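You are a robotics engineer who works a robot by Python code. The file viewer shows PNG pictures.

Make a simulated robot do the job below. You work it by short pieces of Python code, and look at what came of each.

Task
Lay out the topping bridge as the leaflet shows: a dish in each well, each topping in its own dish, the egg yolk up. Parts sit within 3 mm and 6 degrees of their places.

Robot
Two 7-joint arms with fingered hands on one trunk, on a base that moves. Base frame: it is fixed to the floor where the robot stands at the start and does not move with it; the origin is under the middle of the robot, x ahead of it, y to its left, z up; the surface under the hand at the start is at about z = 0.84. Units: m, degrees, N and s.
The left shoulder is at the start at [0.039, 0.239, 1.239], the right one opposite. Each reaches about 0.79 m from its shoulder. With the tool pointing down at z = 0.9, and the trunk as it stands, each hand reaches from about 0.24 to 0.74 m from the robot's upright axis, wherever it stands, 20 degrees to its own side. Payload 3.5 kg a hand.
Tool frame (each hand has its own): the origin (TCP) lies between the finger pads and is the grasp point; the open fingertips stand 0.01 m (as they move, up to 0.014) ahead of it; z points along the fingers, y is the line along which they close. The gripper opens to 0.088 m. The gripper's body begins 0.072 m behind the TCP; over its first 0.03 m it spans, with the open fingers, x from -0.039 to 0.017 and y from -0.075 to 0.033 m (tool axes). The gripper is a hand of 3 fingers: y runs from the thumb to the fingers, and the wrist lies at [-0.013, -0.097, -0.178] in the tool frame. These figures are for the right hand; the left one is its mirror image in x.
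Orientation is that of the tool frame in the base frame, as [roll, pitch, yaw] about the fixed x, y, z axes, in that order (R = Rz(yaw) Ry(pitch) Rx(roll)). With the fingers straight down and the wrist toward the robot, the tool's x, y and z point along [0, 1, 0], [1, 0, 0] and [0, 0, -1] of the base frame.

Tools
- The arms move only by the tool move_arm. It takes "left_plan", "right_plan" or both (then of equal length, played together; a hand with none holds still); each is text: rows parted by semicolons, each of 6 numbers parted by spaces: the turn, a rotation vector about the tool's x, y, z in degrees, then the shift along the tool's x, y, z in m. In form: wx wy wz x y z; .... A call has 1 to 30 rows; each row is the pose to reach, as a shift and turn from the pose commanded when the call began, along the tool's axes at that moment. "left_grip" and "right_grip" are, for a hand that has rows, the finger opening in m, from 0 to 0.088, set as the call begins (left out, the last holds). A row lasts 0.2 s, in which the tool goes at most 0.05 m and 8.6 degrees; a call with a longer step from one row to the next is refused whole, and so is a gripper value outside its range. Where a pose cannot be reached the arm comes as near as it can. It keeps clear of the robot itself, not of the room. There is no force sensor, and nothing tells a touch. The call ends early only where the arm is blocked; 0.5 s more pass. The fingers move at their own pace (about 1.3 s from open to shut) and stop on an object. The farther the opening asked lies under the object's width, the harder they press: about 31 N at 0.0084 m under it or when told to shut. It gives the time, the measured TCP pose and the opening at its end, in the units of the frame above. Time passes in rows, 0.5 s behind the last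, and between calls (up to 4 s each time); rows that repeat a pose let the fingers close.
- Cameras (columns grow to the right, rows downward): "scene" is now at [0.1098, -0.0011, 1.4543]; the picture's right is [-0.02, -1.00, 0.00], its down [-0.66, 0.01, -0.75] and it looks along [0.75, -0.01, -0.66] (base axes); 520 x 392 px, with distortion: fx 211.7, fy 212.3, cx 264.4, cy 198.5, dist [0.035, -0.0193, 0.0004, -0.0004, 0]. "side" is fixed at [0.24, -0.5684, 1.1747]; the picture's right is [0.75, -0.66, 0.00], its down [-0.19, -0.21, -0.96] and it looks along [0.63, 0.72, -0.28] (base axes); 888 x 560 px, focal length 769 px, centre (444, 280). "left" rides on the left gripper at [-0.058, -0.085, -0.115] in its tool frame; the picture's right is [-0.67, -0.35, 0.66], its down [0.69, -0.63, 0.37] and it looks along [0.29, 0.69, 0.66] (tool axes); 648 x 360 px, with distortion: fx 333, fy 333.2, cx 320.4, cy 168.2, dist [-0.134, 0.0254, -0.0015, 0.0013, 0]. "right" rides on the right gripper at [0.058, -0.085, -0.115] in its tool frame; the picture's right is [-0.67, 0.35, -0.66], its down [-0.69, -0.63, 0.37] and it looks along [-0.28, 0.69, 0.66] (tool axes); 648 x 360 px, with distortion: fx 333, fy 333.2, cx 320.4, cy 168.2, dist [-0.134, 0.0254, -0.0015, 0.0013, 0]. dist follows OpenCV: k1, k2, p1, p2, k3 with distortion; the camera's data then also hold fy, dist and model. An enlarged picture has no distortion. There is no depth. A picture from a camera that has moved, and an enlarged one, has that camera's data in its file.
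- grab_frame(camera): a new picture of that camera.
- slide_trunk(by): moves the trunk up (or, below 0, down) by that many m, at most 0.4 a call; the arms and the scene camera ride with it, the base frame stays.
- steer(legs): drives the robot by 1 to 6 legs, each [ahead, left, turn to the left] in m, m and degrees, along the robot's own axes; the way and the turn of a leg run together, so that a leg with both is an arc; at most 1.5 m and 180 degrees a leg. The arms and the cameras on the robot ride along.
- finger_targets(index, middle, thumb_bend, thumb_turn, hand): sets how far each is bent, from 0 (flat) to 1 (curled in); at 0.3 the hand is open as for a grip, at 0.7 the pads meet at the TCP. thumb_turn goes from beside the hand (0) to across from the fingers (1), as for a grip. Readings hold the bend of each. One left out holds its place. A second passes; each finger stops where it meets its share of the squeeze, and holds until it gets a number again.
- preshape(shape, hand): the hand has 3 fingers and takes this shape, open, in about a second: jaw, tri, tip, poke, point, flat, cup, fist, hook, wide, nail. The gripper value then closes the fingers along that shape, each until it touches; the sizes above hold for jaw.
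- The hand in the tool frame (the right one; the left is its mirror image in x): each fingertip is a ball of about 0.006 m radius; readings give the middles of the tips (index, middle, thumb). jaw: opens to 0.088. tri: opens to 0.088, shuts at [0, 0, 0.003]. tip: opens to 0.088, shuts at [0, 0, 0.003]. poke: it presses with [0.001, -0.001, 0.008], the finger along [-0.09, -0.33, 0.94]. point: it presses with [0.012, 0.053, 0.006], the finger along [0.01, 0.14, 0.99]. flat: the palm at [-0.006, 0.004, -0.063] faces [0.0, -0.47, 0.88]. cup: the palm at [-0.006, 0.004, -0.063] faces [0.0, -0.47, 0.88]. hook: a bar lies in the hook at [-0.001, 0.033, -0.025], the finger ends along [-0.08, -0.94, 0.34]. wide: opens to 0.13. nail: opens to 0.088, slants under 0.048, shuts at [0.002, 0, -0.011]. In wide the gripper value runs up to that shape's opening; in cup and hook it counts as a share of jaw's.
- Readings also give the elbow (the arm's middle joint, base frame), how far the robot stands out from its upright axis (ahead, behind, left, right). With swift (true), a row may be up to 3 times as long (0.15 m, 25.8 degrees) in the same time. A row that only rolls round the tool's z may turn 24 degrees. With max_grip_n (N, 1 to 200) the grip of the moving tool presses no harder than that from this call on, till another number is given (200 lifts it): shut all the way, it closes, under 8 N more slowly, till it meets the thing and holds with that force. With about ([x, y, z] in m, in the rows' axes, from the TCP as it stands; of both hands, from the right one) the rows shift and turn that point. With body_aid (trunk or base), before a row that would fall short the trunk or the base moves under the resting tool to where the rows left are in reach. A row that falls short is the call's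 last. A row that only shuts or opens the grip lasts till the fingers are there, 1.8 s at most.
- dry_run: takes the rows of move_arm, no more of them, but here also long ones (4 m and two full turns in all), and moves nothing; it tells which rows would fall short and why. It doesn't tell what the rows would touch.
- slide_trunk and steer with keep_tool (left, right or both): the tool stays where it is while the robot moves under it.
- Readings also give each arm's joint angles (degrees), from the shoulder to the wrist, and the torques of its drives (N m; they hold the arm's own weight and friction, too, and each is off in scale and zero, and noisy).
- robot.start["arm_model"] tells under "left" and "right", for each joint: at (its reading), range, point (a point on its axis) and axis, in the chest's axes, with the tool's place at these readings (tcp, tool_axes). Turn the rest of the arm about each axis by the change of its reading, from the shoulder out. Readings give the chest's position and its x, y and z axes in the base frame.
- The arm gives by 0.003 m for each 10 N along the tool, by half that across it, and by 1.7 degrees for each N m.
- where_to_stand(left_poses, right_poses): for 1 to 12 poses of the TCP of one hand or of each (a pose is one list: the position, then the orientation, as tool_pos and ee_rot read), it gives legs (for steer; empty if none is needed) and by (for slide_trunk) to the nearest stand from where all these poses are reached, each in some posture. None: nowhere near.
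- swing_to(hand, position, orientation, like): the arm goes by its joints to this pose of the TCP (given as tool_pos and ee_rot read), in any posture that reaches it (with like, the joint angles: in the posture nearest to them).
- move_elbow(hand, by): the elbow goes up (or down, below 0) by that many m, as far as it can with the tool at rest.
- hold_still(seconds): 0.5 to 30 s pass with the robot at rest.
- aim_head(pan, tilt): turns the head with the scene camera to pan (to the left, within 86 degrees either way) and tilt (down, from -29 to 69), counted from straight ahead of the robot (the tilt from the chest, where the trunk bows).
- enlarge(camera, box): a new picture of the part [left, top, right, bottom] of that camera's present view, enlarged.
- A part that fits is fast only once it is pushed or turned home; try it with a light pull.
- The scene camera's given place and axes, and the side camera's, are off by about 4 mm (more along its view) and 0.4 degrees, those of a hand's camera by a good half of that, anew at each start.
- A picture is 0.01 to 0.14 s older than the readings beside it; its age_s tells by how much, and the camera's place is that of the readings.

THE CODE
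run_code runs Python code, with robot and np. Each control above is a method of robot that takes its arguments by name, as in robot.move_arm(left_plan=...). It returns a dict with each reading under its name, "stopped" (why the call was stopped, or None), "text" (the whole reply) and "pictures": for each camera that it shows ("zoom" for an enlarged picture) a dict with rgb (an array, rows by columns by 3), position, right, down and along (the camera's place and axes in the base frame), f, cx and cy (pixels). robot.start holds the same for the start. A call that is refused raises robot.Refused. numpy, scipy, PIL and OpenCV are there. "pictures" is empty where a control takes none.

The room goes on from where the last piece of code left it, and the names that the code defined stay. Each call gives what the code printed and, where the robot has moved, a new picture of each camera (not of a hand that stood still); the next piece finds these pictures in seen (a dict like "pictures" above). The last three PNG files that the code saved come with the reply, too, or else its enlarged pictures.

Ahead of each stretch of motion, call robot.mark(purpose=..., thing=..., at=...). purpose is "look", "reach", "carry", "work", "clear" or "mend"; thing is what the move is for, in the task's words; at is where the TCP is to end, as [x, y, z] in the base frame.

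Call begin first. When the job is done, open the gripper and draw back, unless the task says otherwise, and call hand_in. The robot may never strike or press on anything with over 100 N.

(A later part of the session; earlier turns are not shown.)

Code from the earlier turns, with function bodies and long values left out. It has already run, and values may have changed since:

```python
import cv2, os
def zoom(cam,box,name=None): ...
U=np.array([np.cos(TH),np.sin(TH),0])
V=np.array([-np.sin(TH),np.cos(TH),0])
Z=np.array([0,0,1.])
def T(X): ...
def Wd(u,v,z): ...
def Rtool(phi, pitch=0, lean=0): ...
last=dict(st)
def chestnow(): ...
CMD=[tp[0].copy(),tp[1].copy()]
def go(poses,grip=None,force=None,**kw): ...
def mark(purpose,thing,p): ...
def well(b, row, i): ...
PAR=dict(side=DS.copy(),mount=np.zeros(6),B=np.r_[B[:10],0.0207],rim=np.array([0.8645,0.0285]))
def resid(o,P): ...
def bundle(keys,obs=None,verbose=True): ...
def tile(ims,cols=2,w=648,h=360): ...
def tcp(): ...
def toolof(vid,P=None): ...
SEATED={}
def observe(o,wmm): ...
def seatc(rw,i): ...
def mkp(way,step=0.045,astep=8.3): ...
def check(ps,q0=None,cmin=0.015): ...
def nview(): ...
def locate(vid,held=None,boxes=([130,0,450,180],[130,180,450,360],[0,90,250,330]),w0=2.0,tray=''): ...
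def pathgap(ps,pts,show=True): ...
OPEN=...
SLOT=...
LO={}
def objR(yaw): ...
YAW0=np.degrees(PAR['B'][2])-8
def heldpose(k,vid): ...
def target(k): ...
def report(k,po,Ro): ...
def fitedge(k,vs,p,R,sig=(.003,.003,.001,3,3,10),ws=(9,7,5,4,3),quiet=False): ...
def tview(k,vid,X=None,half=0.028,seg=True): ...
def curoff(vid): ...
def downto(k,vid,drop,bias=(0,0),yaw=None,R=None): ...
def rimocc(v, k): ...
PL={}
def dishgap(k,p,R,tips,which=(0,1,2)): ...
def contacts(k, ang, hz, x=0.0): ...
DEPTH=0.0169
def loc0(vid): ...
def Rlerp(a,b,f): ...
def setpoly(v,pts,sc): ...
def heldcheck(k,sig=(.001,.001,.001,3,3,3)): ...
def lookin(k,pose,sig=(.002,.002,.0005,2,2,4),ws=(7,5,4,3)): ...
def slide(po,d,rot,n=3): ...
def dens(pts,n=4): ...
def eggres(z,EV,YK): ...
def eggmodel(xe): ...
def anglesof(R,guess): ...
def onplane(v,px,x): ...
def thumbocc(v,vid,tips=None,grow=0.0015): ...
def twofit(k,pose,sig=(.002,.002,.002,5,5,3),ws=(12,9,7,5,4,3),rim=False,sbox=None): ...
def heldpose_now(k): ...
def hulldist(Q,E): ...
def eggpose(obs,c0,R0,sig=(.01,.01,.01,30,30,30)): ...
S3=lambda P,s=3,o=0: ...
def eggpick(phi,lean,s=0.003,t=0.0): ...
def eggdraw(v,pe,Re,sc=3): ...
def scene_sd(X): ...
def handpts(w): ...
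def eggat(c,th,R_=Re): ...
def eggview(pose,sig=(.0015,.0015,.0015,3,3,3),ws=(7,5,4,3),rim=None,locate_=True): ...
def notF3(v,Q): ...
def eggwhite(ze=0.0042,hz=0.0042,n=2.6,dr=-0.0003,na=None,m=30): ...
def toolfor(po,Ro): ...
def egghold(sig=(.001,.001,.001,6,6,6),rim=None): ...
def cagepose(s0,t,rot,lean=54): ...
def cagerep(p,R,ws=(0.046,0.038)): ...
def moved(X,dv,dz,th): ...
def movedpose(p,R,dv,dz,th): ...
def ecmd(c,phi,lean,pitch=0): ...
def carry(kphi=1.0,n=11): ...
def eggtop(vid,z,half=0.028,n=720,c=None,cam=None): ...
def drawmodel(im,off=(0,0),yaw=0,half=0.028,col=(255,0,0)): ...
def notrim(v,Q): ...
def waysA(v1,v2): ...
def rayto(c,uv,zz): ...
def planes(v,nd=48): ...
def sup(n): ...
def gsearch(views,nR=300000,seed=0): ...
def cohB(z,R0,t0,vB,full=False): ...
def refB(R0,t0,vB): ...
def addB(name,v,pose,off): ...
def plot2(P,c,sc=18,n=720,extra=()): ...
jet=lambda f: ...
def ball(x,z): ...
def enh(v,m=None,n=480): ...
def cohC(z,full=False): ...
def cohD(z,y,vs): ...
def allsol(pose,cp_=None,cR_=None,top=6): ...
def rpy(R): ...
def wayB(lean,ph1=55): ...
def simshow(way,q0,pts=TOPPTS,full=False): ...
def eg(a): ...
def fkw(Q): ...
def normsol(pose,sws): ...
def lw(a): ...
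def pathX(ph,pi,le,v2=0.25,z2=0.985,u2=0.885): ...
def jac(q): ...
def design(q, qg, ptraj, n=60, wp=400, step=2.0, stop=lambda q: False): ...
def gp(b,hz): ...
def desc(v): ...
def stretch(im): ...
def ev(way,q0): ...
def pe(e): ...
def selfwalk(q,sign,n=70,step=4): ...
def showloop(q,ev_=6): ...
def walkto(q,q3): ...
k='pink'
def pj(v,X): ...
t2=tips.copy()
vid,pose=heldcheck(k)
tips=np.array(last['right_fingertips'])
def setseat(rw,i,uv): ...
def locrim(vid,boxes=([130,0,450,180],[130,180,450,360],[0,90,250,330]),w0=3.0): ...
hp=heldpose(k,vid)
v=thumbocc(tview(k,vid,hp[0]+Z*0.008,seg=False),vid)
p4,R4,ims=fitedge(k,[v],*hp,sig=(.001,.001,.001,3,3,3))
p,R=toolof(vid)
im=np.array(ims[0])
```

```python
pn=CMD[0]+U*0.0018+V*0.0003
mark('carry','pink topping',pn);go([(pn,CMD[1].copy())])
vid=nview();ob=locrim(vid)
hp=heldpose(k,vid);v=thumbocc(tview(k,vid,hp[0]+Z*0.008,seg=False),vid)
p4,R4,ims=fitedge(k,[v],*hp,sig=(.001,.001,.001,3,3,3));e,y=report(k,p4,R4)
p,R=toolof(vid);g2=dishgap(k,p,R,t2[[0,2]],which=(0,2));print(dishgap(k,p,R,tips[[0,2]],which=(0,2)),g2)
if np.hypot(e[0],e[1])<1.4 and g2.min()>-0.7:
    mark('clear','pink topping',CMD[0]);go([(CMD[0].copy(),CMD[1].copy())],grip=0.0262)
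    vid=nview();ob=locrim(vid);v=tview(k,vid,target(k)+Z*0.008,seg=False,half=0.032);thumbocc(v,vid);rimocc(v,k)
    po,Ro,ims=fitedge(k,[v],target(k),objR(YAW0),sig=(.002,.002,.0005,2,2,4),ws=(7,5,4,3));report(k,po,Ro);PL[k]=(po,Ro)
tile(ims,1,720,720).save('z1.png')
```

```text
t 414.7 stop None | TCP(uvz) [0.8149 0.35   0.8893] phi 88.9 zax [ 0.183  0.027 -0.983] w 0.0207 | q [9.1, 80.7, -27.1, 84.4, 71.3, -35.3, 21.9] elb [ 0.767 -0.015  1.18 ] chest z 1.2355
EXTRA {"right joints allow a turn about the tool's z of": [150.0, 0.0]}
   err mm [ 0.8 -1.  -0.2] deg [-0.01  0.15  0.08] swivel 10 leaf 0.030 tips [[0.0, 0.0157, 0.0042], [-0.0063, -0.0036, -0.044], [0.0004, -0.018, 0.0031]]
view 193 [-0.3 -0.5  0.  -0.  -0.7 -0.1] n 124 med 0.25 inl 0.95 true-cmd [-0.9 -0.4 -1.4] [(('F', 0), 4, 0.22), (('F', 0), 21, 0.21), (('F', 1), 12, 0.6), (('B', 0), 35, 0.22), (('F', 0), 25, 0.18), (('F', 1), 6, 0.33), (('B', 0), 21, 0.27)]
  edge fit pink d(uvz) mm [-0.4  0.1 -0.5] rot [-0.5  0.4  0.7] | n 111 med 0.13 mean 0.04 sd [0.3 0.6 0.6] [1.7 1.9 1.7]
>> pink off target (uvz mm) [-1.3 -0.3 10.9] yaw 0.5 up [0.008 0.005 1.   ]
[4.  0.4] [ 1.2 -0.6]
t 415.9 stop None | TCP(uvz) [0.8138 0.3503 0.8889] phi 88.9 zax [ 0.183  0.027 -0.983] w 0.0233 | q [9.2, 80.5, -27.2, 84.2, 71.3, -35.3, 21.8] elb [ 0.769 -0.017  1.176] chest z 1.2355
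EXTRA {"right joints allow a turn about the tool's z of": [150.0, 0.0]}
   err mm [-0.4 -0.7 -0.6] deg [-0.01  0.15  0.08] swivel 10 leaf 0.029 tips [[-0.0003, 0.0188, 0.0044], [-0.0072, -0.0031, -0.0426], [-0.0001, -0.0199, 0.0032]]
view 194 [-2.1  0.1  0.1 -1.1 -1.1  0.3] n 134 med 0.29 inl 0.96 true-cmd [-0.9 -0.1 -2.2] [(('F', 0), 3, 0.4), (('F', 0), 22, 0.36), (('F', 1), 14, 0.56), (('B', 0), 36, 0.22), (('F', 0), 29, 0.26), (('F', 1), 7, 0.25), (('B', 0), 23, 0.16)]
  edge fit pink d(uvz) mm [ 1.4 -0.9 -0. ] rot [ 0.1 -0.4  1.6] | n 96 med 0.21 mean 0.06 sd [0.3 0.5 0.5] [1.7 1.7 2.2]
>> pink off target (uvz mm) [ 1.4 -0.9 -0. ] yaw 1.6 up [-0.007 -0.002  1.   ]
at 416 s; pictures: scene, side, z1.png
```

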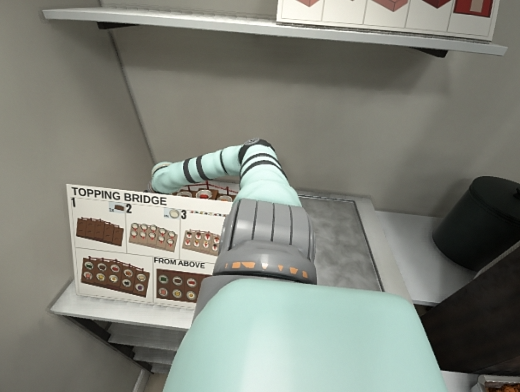

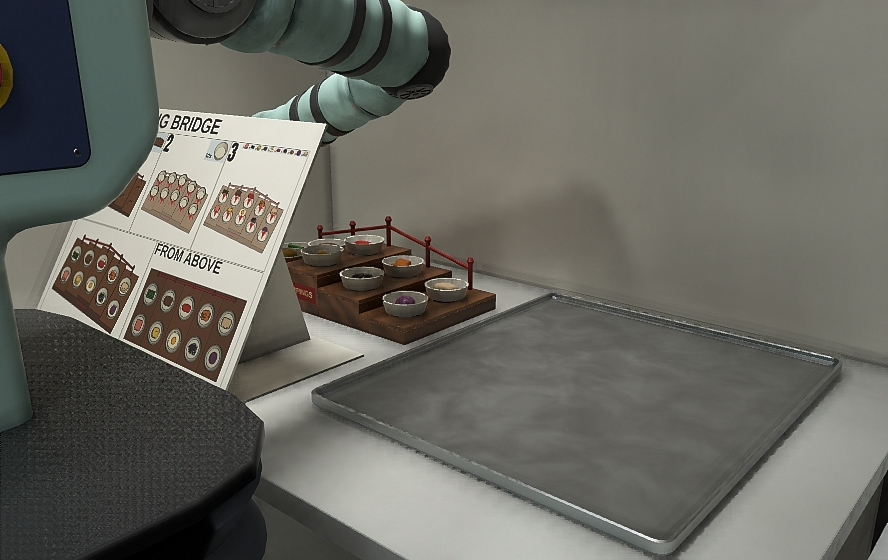

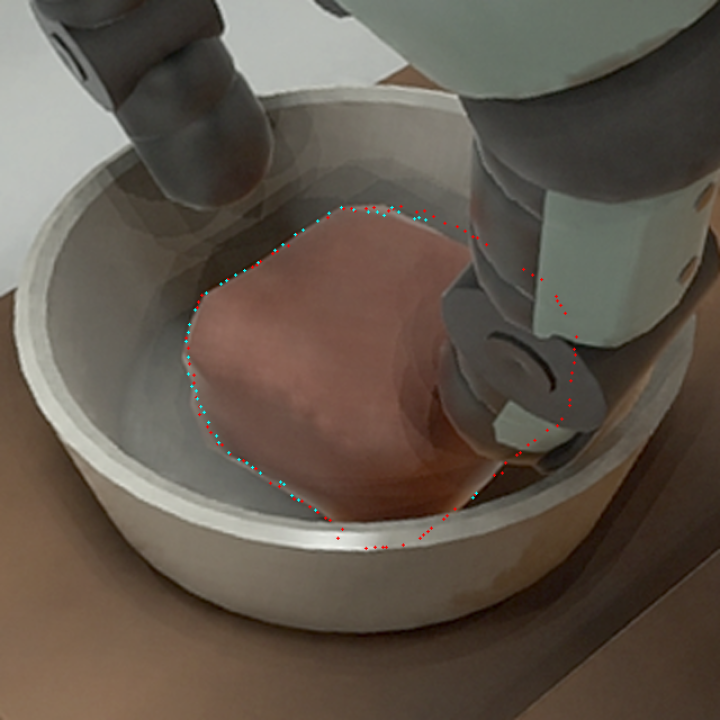

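```python
cp,cR=chestnow();q0=np.array(last['right_joint angles']);s0=T(CMD[0])
way=[(CMD[0].copy(),CMD[1].copy()),(CMD[0]+Z*0.028,CMD[1].copy()),lw((0.85,0.305,0.97,72,0,-8))]
ps=[(CMD[0]+Z*0.007,CMD[1].copy())]+mkp(way);print(pe(ev(way,q0)),(pathgap(ps,OPEN,False)*1e3).round(0),[T(p).round(3).tolist() for p,_ in ps])
assert check(ps,cmin=0.025)
mark('clear','pink topping',ps[-1][0]);go(ps)
vid=nview();ob=loc0(vid)
def measure(k,vid,sig=(.002,.002,.0003,.7,.7,4),half=0.032):
    v=tview(k,vid,target(k)+Z*0.008,seg=False,half=half);thumbocc(v,vid);rimocc(v,k)
    po,Ro,ims=fitedge(k,[v],*PL[k],sig=sig,ws=(5,4,3));report(k,po,Ro);return (po,Ro),ims[0],v
out={n:measure(n,vid) for n in ('pink','green','yellow','brown')}
tile([o[1] for o in out.values()],2,640,640).save('z1.png')
```

```text
[ -2.  99. -21.  93.  78. -39.  46.] sw 25 leaf 40 shelf 78 jm 48 q6 38 step 12 err 0.1 n 4 [ 6. 24. 33. 53. 59.] [[0.814, 0.351, 0.897], [0.814, 0.351, 0.914], [0.821, 0.342, 0.945], [0.839, 0.32, 0.964], [0.85, 0.305, 0.97]]
5 rows; pred q [ -2.  99. -21.  93.  78. -39.  46.] sw 26 jm 48 {'leaf': 0.03, 'table': 0.05} every row is in reach
t 417.5 stop None | TCP(uvz) [0.8497 0.3057 0.9699] phi 72.0 zax [ 0.13  -0.046 -0.991] w 0.0234 | q [-2.7, 99.9, -20.8, 93.3, 78.1, -38.0, 45.8] elb [ 0.773 -0.037  1.276] chest z 1.2355
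EXTRA {"right joints allow a turn about the tool's z of": [90.0, 0.0]}
   err mm [-0.3  0.7 -0.1] deg [ 0.2  0.1 -0. ] swivel 26 leaf 0.046 tips [[-0.0003, 0.0188, 0.0044], [-0.0074, -0.003, -0.0393], [-0.0001, -0.0199, 0.0032]]
view 195 [-0.7 -0.  -0.2 -0.5 -0.4 -0.4] n 573 med 0.22 inl 0.98 | true-cmd uvz [-1.   1.5 -2.2] [ 0.22  0.15 -0.04] {'sB0': [0.6, -0.0], 'sB1': [-0.9, 0.9], 'sF0': [-0.6, 0.2], 'sF1': [0.5, 1.0]}
  edge fit pink d(uvz) mm [-0.1  0.3 -0.1] rot [-0.1 -0.2  3.8] | n 171 med 0.29 mean 0.22 sd [0.2 0.2 0.3] [0.7 0.7 1.2]
>> pink off target (uvz mm) [ 1.4 -0.6 -0.2] yaw 5.4 up [-0.01  -0.001  1.   ]
  edge fit green d(uvz) mm [ 0.1 -0.  -0. ] rot [ 0.   0.1 -0. ] | n 172 med 0.09 mean -0.01 sd [0.2 0.3 0.3] [0.7 0.6 0.7]
>> green off target (uvz mm) [1.4 1.3 0.1] yaw 2.2 up [0.004 0.005 1.   ]
  edge fit yellow d(uvz) mm [ 0.  -0.3 -0. ] rot [-0.1  0.  -0.2] | n 184 med 0.11 mean 0.06 sd [0.2 0.1 0.3] [0.7 0.7 1.4]
>> yellow off target (uvz mm) [-0.3 -0.4 -0.1] yaw 3.3 up [-0.003  0.002  1.   ]
  edge fit brown d(uvz) mm [-0.6 -0.5 -0.1] rot [-0.1  0.1 -2.5] | n 188 med 0.19 mean 0.10 sd [0.2 0.2 0.3] [0.7 0.7 1.1]
>> brown off target (uvz mm) [ 0.2 -0.4 -0.1] yaw -1.5 up [0.003 0.004 1.   ]
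at 417 s; pictures: scene, right, side, z1.png
```

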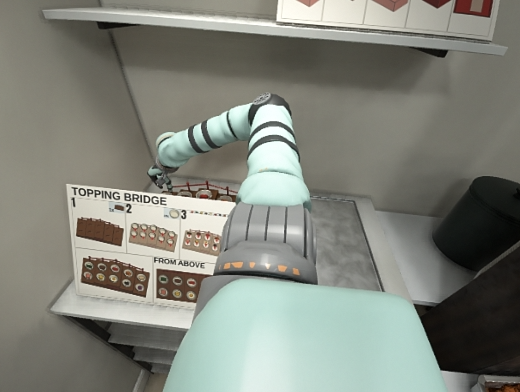

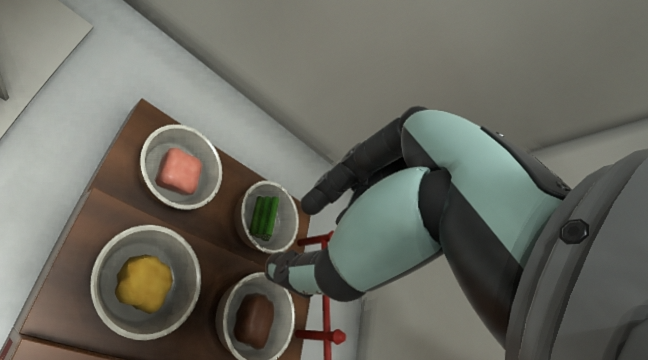

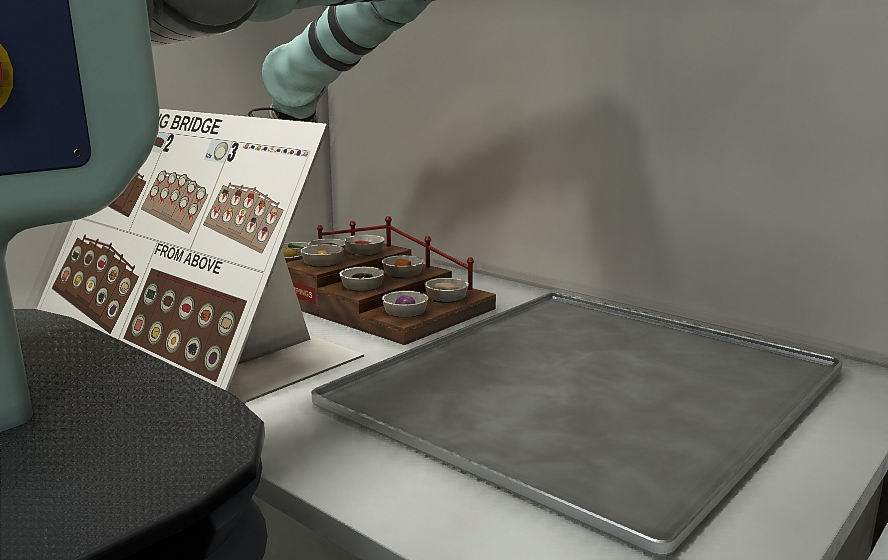

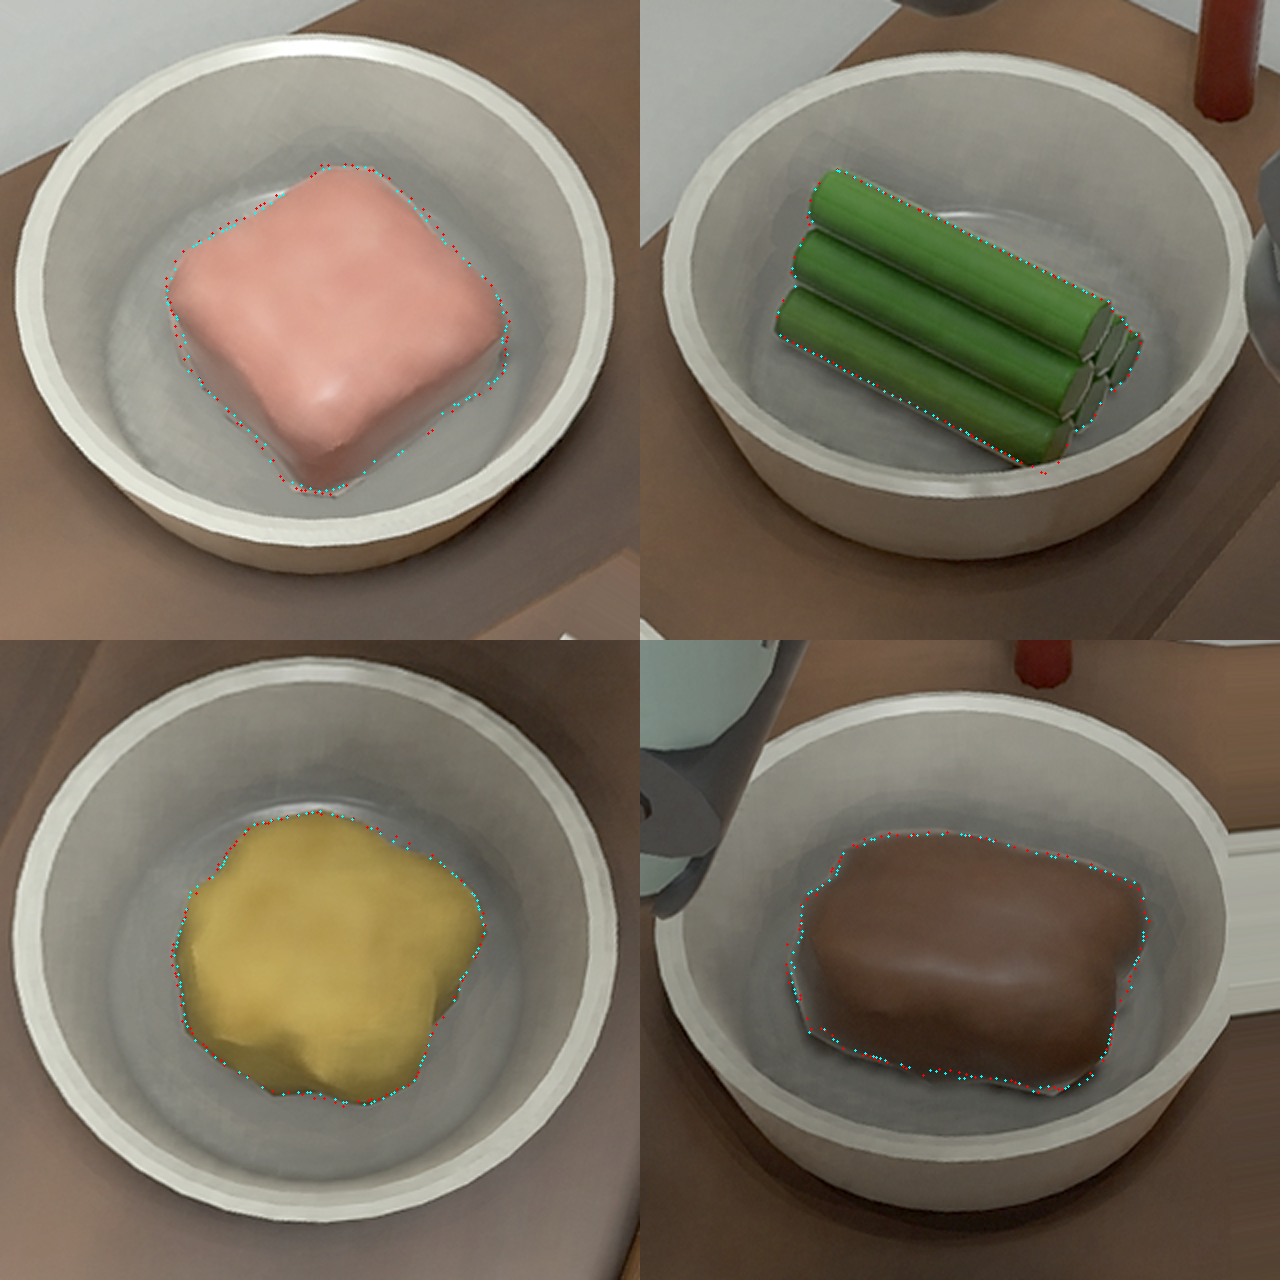

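```python
def rect(v,C,z,half=0.024,n=720,yaw=None):
    Ro=objR(YAW0 if yaw is None else yaw);g=(np.arange(n)-(n-1)/2)/n*2*half
    X=C+Z*z+(-g[:,None,None])*Ro[:,0]+(-g[None,:,None])*Ro[:,1];q=pj(v,X.reshape(-1,3)).reshape(n,n,2).astype(np.float32)
    return cv2.remap(v['rgb'],q[...,0],q[...,1],cv2.INTER_CUBIC)
def grid(im,half=0.024,step=0.004,col=(0,255,255)):
    im=im.copy();n=im.shape[0]
    for a in np.arange(-5,6)*step:
        for b in np.arange(-5,6)*step: cv2.circle(im,(int(round((n-1)/2-b/half*n/2)),int(round((n-1)/2-a/half*n/2))),1,col,-1)
    return im
def enh(im,g=1.0):
    im=im.astype(float);lo,hi=np.percentile(im,1),np.percentile(im,99.5);return (np.clip((im-lo)/(hi-lo),0,1)**g*255).astype(np.uint8)
vP=out['pink'][2]
def withoutline(im,k,half=0.024,sh=(0,0),sc=1.0):
    n=im.shape[0];im=im.copy()
    for q in LO[k][::6]*sc+np.array(sh): cv2.circle(im,(int(round((n-1)/2-q[1]/half*n/2)),int(round((n-1)/2-q[0]/half*n/2))),1,(255,255,0),-1)
    return im
tile([withoutline(enh(rect(vP,target('pink'),z)),'pink',sh=(0.0014,-0.0006),sc=0.95) for z in (0.0005,0.0125)],2,720,720).save('z1.png');print(T(vP['along']))
```

```text
[ 0.26128717  0.43251656 -0.86293594]
at 417 s; pictures: z1.png
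```

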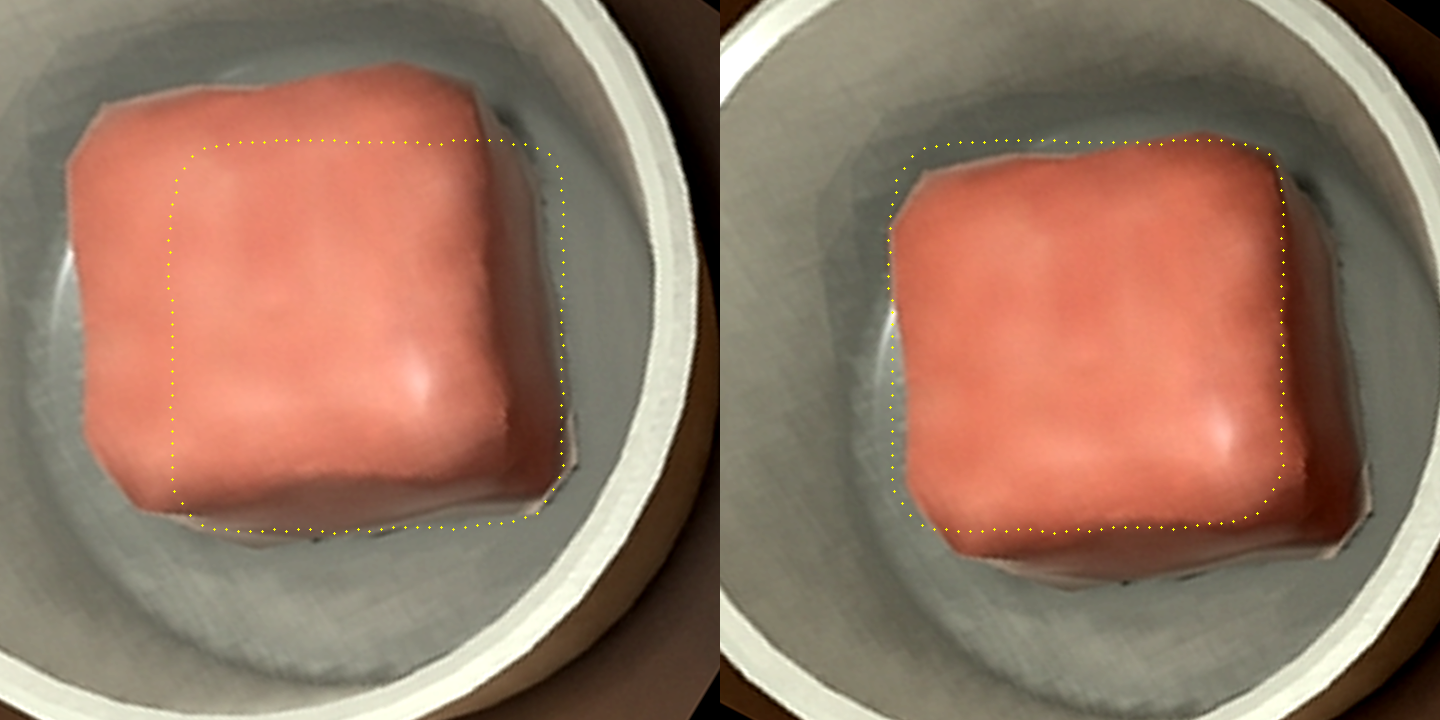

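```python
vG=out['green'][2]
ims=[]
for kk,vv in (('green',vG),('pink',vP)):
    c=seatc(*SLOT[kk]);C=np.r_[c[:2],c[2]-DEPTH];im=enh(rect(vv,C,0.0,half=0.027),0.8)
    for a in np.radians(np.arange(0,360,4)): cv2.circle(im,(int(round(359.5+np.cos(a)*21.6/27*360)),int(round(359.5+np.sin(a)*21.6/27*360))),1,(255,255,0),-1)
    ims.append(im)
tile(ims,2,720,720).save('z1.png')
PL['pink']=(target('pink')+Wd(0.0012,-0.0006,0),objR(YAW0+5.4));po,Ro=PL['pink']
for lean in (-9,-4):
  for pitch in (0,-3):
    R=Rtool(95.7,pitch,lean)
    for hs in (0.0175,0.0165,0.0155,0.0145):
        tt=np.array([[0,hs-0.0005,0.003],[0,-hs-0.0005,0.003]]);row=[]
        for hz in (0.019,0.018,0.017,0.016,0.015):
            p=po+Z*hz-R@tt.mean(0);row.append(dishgap('pink',p,R,tt,which=(0,2)).tolist())
        print(lean,pitch,hs,row)
print([(hz,contacts('pink',90,hz),contacts('pink',-90,hz)) for hz in (0.019,0.018,0.017,0.016)])
```

```text
-9 0 0.0175 [[1.5, 0.0], [1.2, -0.3], [1.0, -0.7], [0.7, -0.9], [0.4, -1.2]]
-9 0 0.0165 [[2.4, 1.0], [2.2, 0.6], [2.0, 0.3], [1.7, 0.1], [1.4, -0.2]]
-9 0 0.0155 [[3.4, 1.9], [3.2, 1.5], [2.9, 1.3], [2.7, 1.1], [2.4, 0.8]]
-9 0 0.0145 [[4.3, 2.8], [4.2, 2.5], [3.9, 2.3], [3.7, 2.1], [3.4, 1.8]]
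-9 -3 0.0175 [[1.2, 0.4], [1.0, 0.1], [0.7, -0.3], [0.4, -0.6], [0.2, -0.8]]
-9 -3 0.0165 [[2.2, 1.3], [2.0, 0.9], [1.7, 0.7], [1.4, 0.4], [1.2, 0.1]]
-9 -3 0.0155 [[3.2, 2.2], [3.0, 1.9], [2.7, 1.6], [2.4, 1.4], [2.2, 1.1]]
-9 -3 0.0145 [[4.2, 3.1], [4.0, 2.8], [3.7, 2.5], [3.4, 2.3], [2.7, 2.1]]
-4 0 0.0175 [[1.4, -0.0], [1.2, -0.4], [0.9, -0.7], [0.7, -0.9], [0.4, -1.2]]
-4 0 0.0165 [[2.4, 0.9], [2.2, 0.6], [1.9, 0.3], [1.7, 0.1], [1.4, -0.2]]
-4 0 0.0155 [[3.3, 1.8], [3.2, 1.5], [2.9, 1.3], [2.7, 1.0], [2.4, 0.8]]
-4 0 0.0145 [[4.3, 2.7], [4.2, 2.5], [3.9, 2.3], [3.6, 2.0], [3.4, 1.8]]
-4 -3 0.0175 [[1.2, 0.3], [0.9, -0.0], [0.7, -0.3], [0.4, -0.6], [0.2, -0.9]]
-4 -3 0.0165 [[2.2, 1.3], [1.9, 0.9], [1.7, 0.6], [1.4, 0.4], [1.2, 0.1]]
-4 -3 0.0155 [[3.2, 2.1], [2.9, 1.8], [2.7, 1.6], [2.4, 1.3], [2.2, 1.1]]
-4 -3 0.0145 [[4.2, 3.0], [4.0, 2.7], [3.7, 2.5], [3.4, 2.3], [3.2, 2.0]]
[(0.019, (np.float64(14.4), 58, -2), (np.float64(17.9), 36, 0)), (0.018, (np.float64(16.0), 49, -1), (np.float64(18.5), 26, 0)), (0.017, (np.float64(17.0), 41, 3), (np.float64(18.8), 18, 0)), (0.016, (np.float64(17.9), 32, 3), (np.float64(19.0), 10, 0))]
at 417 s; pictures: z1.png
```

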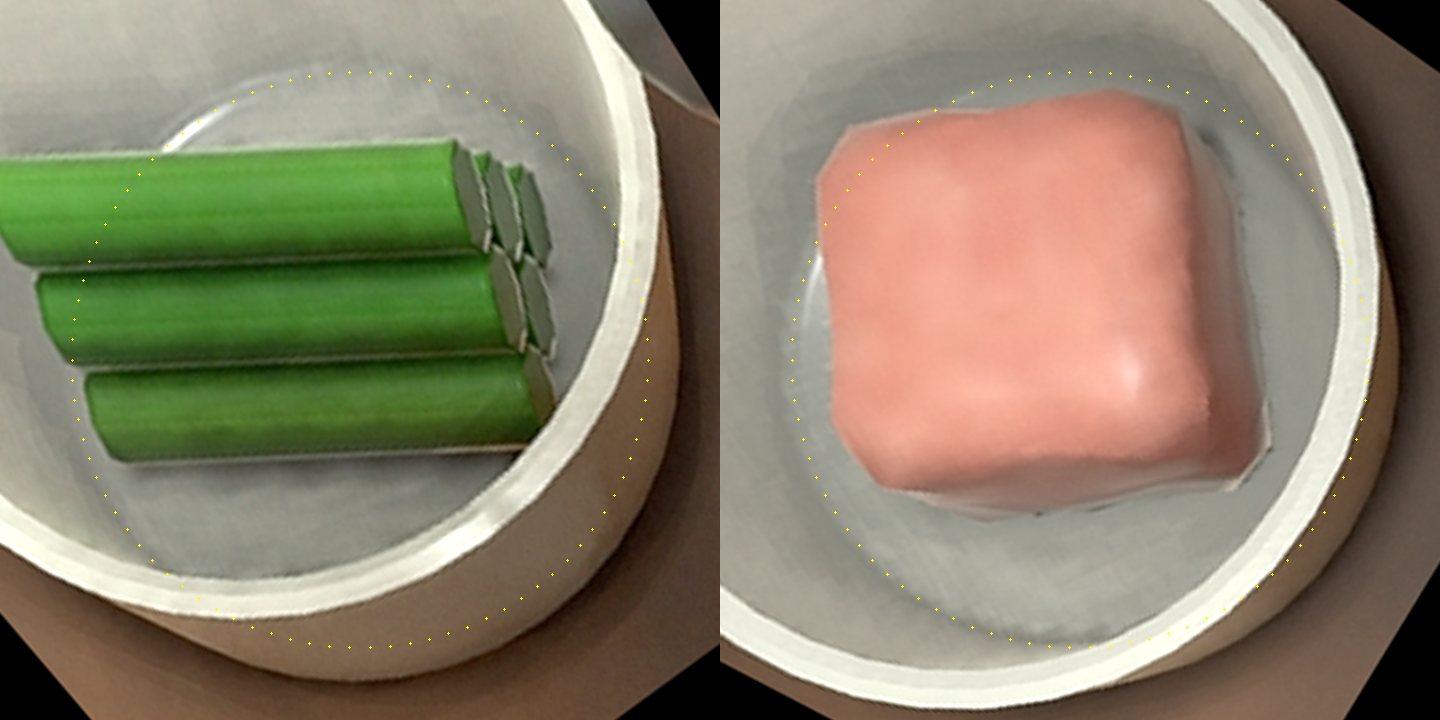

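```python
k='pink';cp,cR=chestnow();q0=np.array(last['right_joint angles'])
R=Rtool(95.7,-1,-9);offF=Wd(-0.0006,-0.0001,-0.0019)
pg=po+Z*0.027+V*0.0005-R@np.array([0,-0.0005,0.003])-offF
way=[(CMD[0].copy(),CMD[1].copy()),lw((0.822,0.342,0.93,90,-1,-9)),(pg,R)]
print(pe(ev(way+[(pg-Z*0.0105,R)],q0)));ps=mkp(way);print((pathgap(ps,OPEN,False)*1e3).round(0))
assert check(ps,cmin=0.02)
mark('mend','pink topping',pg);go(ps,grip=0.0222,force=8)
def lookpink(pose,sig=(.0007,.0007,.0003,.5,.5,1.0)):
    vid=nview();ob=locrim(vid);v=tview(k,vid,target(k)+Z*0.008,seg=False,half=0.032);thumbocc(v,vid);rimocc(v,k)
    po,Ro,ims=fitedge(k,[v],*pose,sig=sig,ws=(4,3,3));report(k,po,Ro)
    p,R=toolof(vid);tips=np.array(last['right_fingertips'])[[0,2]];print('tips',((p+tips@R.T-pose[0])@pose[1]*1e3).round(1).tolist(),'gap',dishgap(k,p,R,tips,which=(0,2)))
    tile([ims[0],grid(enh(rect(v,target(k),0.0125),0.8))],2,720,720).save('z1.png');return vid,v,(po,Ro)
vid,vP2,_=lookpink(PL[k])
```

```text
[ 12.  78. -26.  78.  88. -39.  -0.] sw 7 leaf 18 shelf 88 jm 50 q6 39 step 14 err 0.1 n 5
[56. 44. 23. -1.  6.]
5 rows; pred q [ 12.  79. -26.  79.  89. -40.   1.] sw 7 jm 50 {'leaf': 0.023, 'table': 0.048} every row is in reach
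t 418.8 stop None | TCP(uvz) [0.8148 0.3515 0.894 ] phi 95.9 zax [ 0.154  0.    -0.988] w 0.0205 | q [11.0, 79.8, -25.8, 79.7, 89.7, -38.7, 0.2] elb [ 0.765 -0.008  1.174] chest z 1.2355
EXTRA {"right joints allow a turn about the tool's z of": [0.0, -70.0]}
   err mm [-1.9 -0.3 -0.4] deg [-0.13  0.2  -0.14] swivel 8 leaf 0.026 tips [[-0.0005, 0.0167, 0.0041], [-0.0074, -0.003, -0.0393], [0.0, -0.0176, 0.0036]]
view 196 [-0.8  0.3  0.7 -1.8  0.1  0.7] n 139 med 0.31 inl 0.99 true-cmd [-2.1 -0.  -2.7] [(('F', 0), 4, 0.48), (('F', 0), 23, 0.36), (('F', 1), 20, 0.47), (('B', 0), 28, 0.38), (('F', 0), 31, 0.3), (('F', 1), 14, 0.21), (('B', 0), 19, 0.24)]
  edge fit pink d(uvz) mm [ 0.4 -0.2  0. ] rot [-0. -0. -0.] | n 108 med 0.20 mean 0.02 sd [0.2 0.3 0.3] [0.5 0.5 0.9]
>> pink off target (uvz mm) [ 1.6 -0.8  0. ] yaw 5.4 up [-0.  0.  1.]
tips [[-0.8, 17.9, 24.9], [-1.2, -16.4, 25.8]] gap [3.8 4. ]
at 419 s; pictures: scene, right, side, z1.png
```

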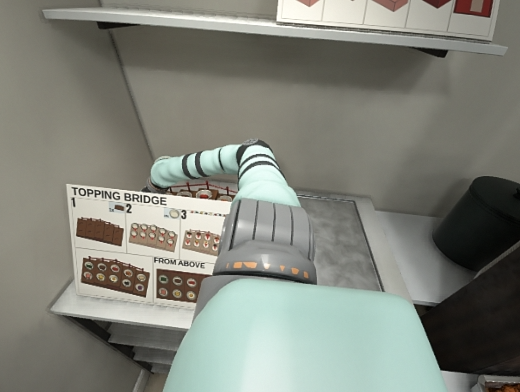

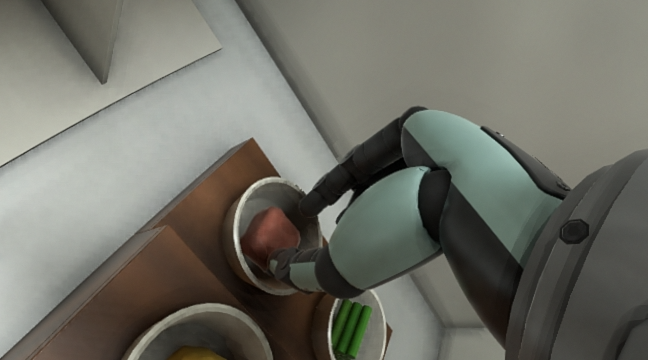

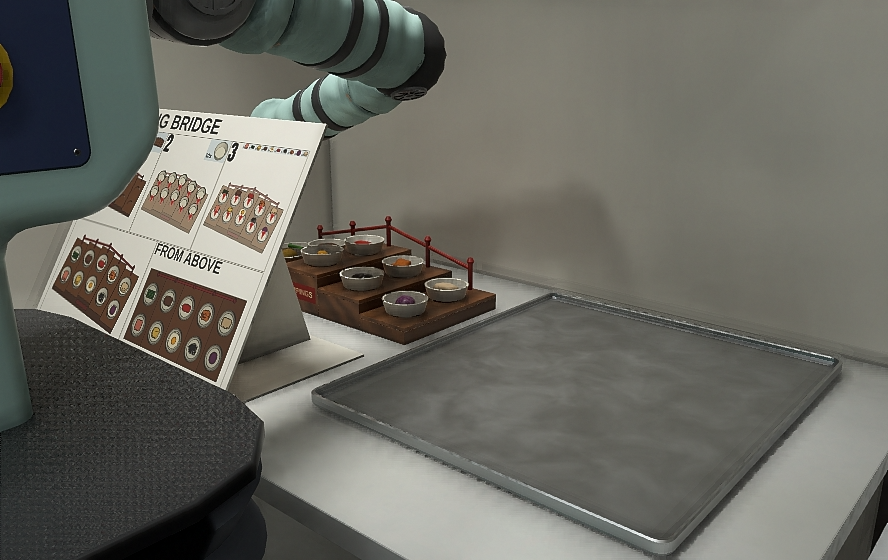

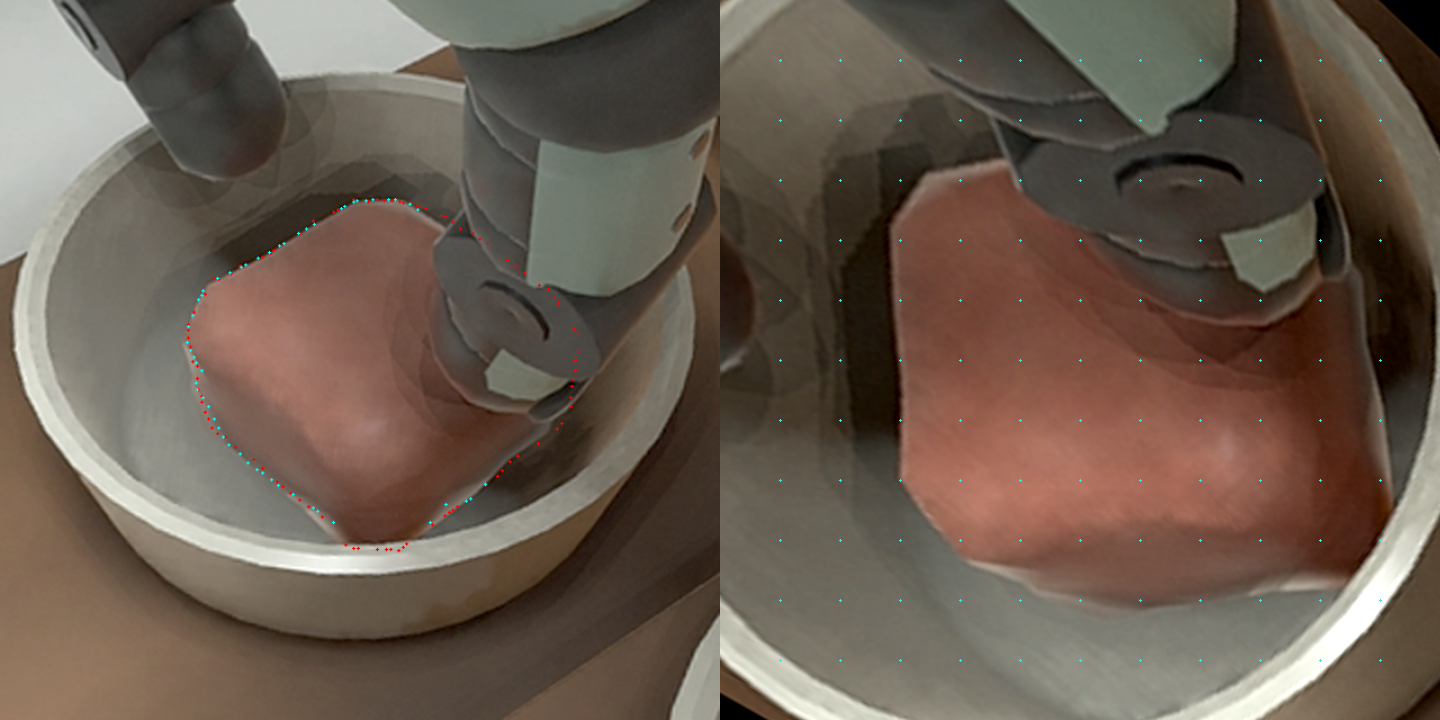

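```python
p0=CMD[0].copy();d=U*0.001-Z*0.0079
ps=[(p0+U*0.001-Z*0.0048,CMD[1].copy()),(p0+d,CMD[1].copy())]
assert check(ps,cmin=0.015);mark('mend','pink topping',ps[-1][0]);go(ps)
go([(CMD[0].copy(),CMD[1].copy())],grip=0,force=2)
vid,vP3,ps3=lookpink(PL[k],sig=(.001,.001,.0005,1.5,1.5,2))
```

```text
2 rows; pred q [ 12.  78. -26.  78.  89. -39.  -0.] sw 7 jm 66 {'leaf': 0.019, 'table': 0.041} every row is in reach
t 419.5 stop None | TCP(uvz) [0.817  0.3496 0.8852] phi 95.9 zax [ 0.155  0.001 -0.988] w 0.0205 | q [11.0, 78.8, -26.0, 78.6, 89.4, -38.1, -0.8] elb [ 0.766 -0.009  1.17 ] chest z 1.2355
EXTRA {"right joints allow a turn about the tool's z of": [0.0, -70.0]}
   err mm [-0.7 -2.3 -1.3] deg [-0.13  0.1  -0.14] swivel 8 leaf 0.022 tips [[-0.0005, 0.0167, 0.0041], [-0.0074, -0.003, -0.0393], [0.0, -0.0176, 0.0036]]
t 420.4 stop None | TCP(uvz) [0.8169 0.3503 0.888 ] phi 95.9 zax [ 0.155  0.001 -0.988] w 0.0057 | q [11.0, 78.9, -26.0, 78.7, 89.4, -38.2, -0.8] elb [ 0.761 -0.01   1.173] chest z 1.2366
EXTRA {"right joints allow a turn about the tool's z of": [0.0, -70.0]}
   err mm [-0.8 -1.5  1.5] deg [-0.13  0.1  -0.14] swivel 8 leaf 0.023 tips [[-0.0005, 0.0108, 0.004], [-0.0074, -0.003, -0.0393], [-0.0012, -0.0102, 0.0031]]
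view 197 [-0.2  0.  -0.3 -1.2  0.7 -1.1] n 137 med 0.32 inl 0.98 true-cmd [-1.5 -1.2 -0.8] [(('F', 0), 8, 0.37), (('F', 0), 19, 0.52), (('F', 1), 19, 0.65), (('B', 0), 29, 0.28), (('F', 0), 28, 0.3), (('F', 1), 13, 0.32), (('B', 0), 21, 0.14)]
  edge fit pink d(uvz) mm [ 0.4 -0.1  0. ] rot [-0.2 -0.2  0.6] | n 101 med 0.21 mean -0.01 sd [0.2 0.4 0.4] [1.4 1.3 1.4]
>> pink off target (uvz mm) [ 1.6 -0.7  0. ] yaw 6.0 up [-0.004  0.003  1.   ]
tips [[0.7, 10.7, 19.1], [1.3, -10.3, 20.4]] gap [7.8 6.8]
at 420 s; pictures: scene, right, side, z1.png
```

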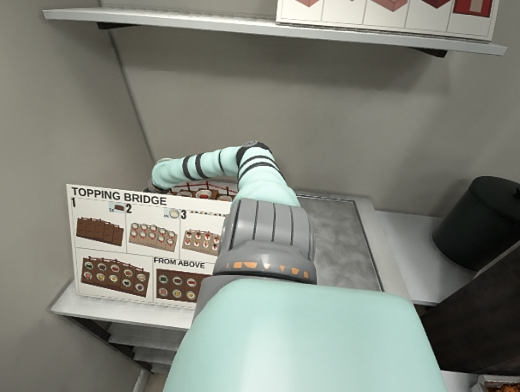

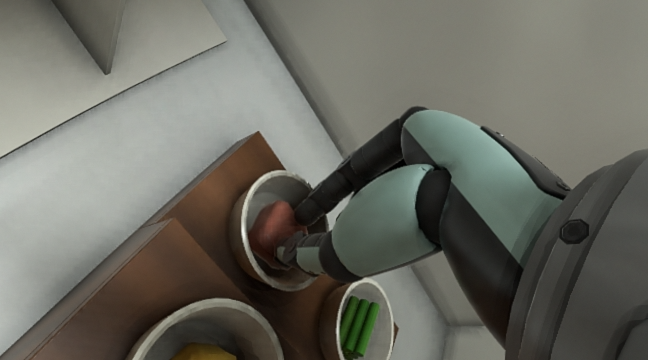

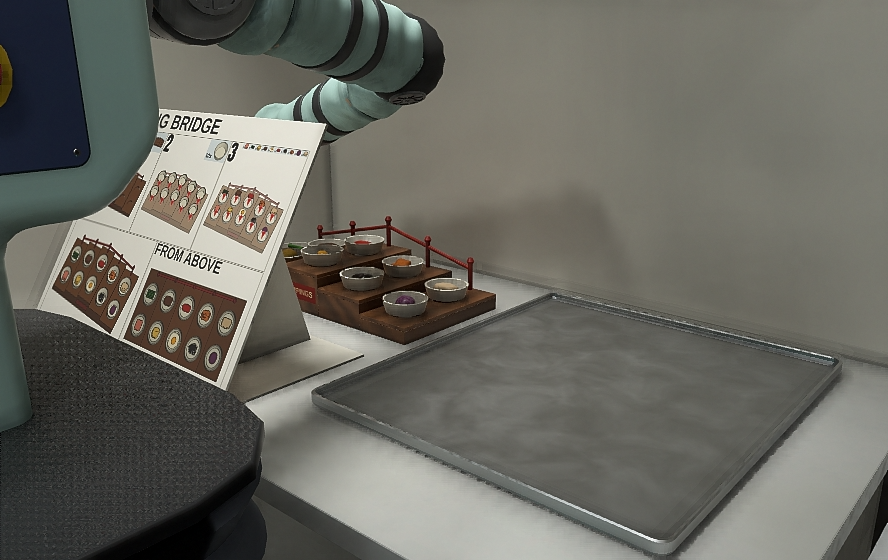

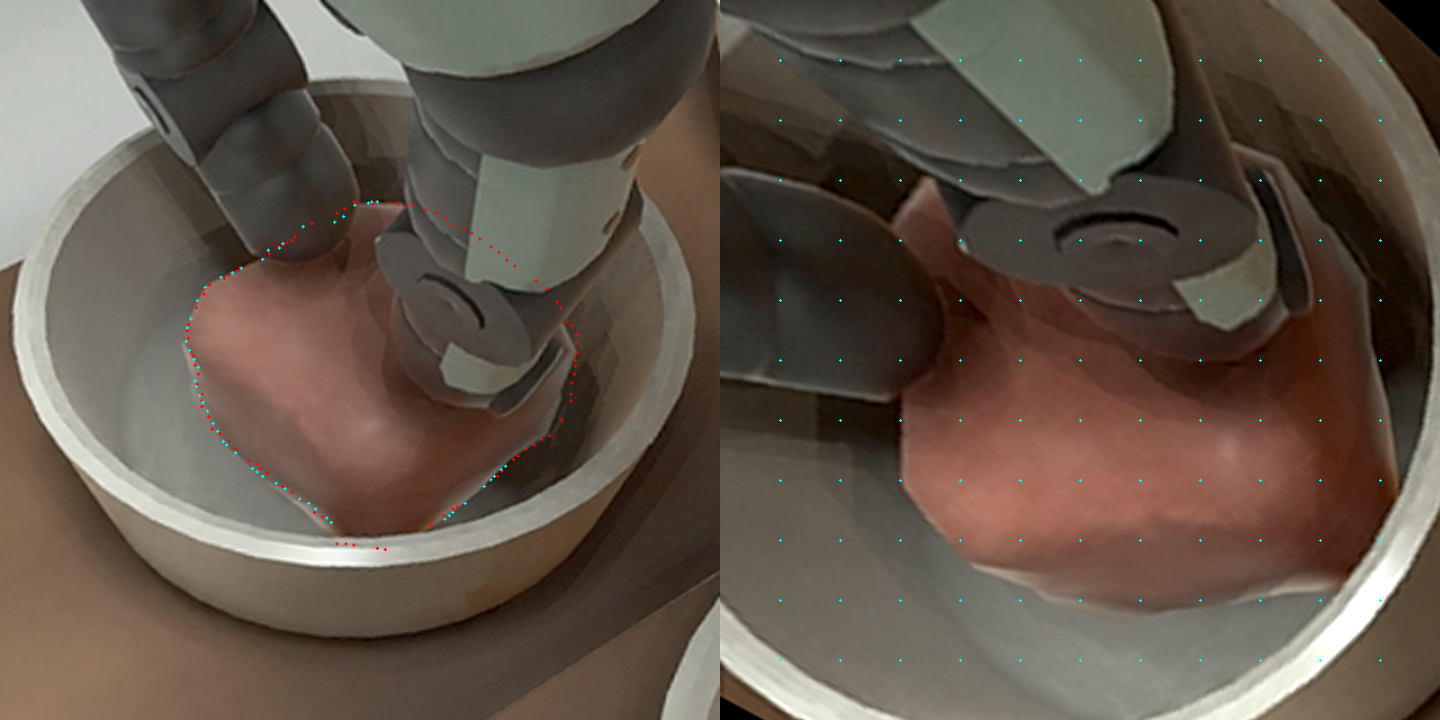

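```python
ps=slide(PL[k][0],Wd(-0.0013,0.0006,0),-6.5,n=3)
assert check(ps,cmin=0.012);mark('mend','pink topping',ps[-1][0]);go(ps)
vid,vP4,ps4=lookpink((target(k)+Wd(0.0005,0,0),objR(YAW0+2)),sig=(.002,.002,.0004,1,1,5))
tile([grid(enh(rect(v_,target(k),0.004),0.8)) for v_ in (vP3,vP4)],2,720,720).save('z2.png')
```

```text
3 rows; pred q [ 13.  78. -28.  80.  80. -40.  15.] sw 7 jm 64 {'leaf': 0.02, 'table': 0.04} every row is in reach
t 421.4 stop None | TCP(uvz) [0.8165 0.3511 0.887 ] phi 89.3 zax [ 0.153 -0.017 -0.988] w 0.0082 | q [11.3, 79.3, -27.0, 81.0, 79.6, -39.1, 15.0] elb [ 0.765 -0.011  1.174] chest z 1.2365
EXTRA {"right joints allow a turn about the tool's z of": [150.0, 0.0]}
   err mm [ 0.2 -1.4  0.5] deg [-0.12  0.2  -0.04] swivel 8 leaf 0.024 tips [[0.0011, 0.0109, 0.003], [-0.0071, -0.0034, -0.0422], [-0.0012, -0.0102, 0.0031]]
view 198 [-1.3 -0.  -0.7 -0.   0.2 -1.5] n 138 med 0.34 inl 0.96 true-cmd [-0.6 -1.2 -0.8] [(('F', 0), 8, 0.27), (('F', 0), 21, 0.52), (('F', 1), 13, 0.6), (('B', 0), 35, 0.25), (('F', 0), 30, 0.37), (('F', 1), 9, 0.43), (('B', 0), 22, 0.25)]
  edge fit pink d(uvz) mm [0.2 0.4 0. ] rot [ 0.  -0.1 -0.3] | n 102 med 0.18 mean -0.01 sd [0.2 0.4 0.4] [0.9 0.9 1.7]
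>> pink off target (uvz mm) [0.8 0.4 0. ] yaw 1.7 up [-0.001 -0.001  1.   ]
tips [[-0.2, 10.8, 19.8], [0.9, -10.4, 20.4]] gap [7.5 7.5]
at 421 s; pictures: scene, right, side, z1.png, z2.png
```

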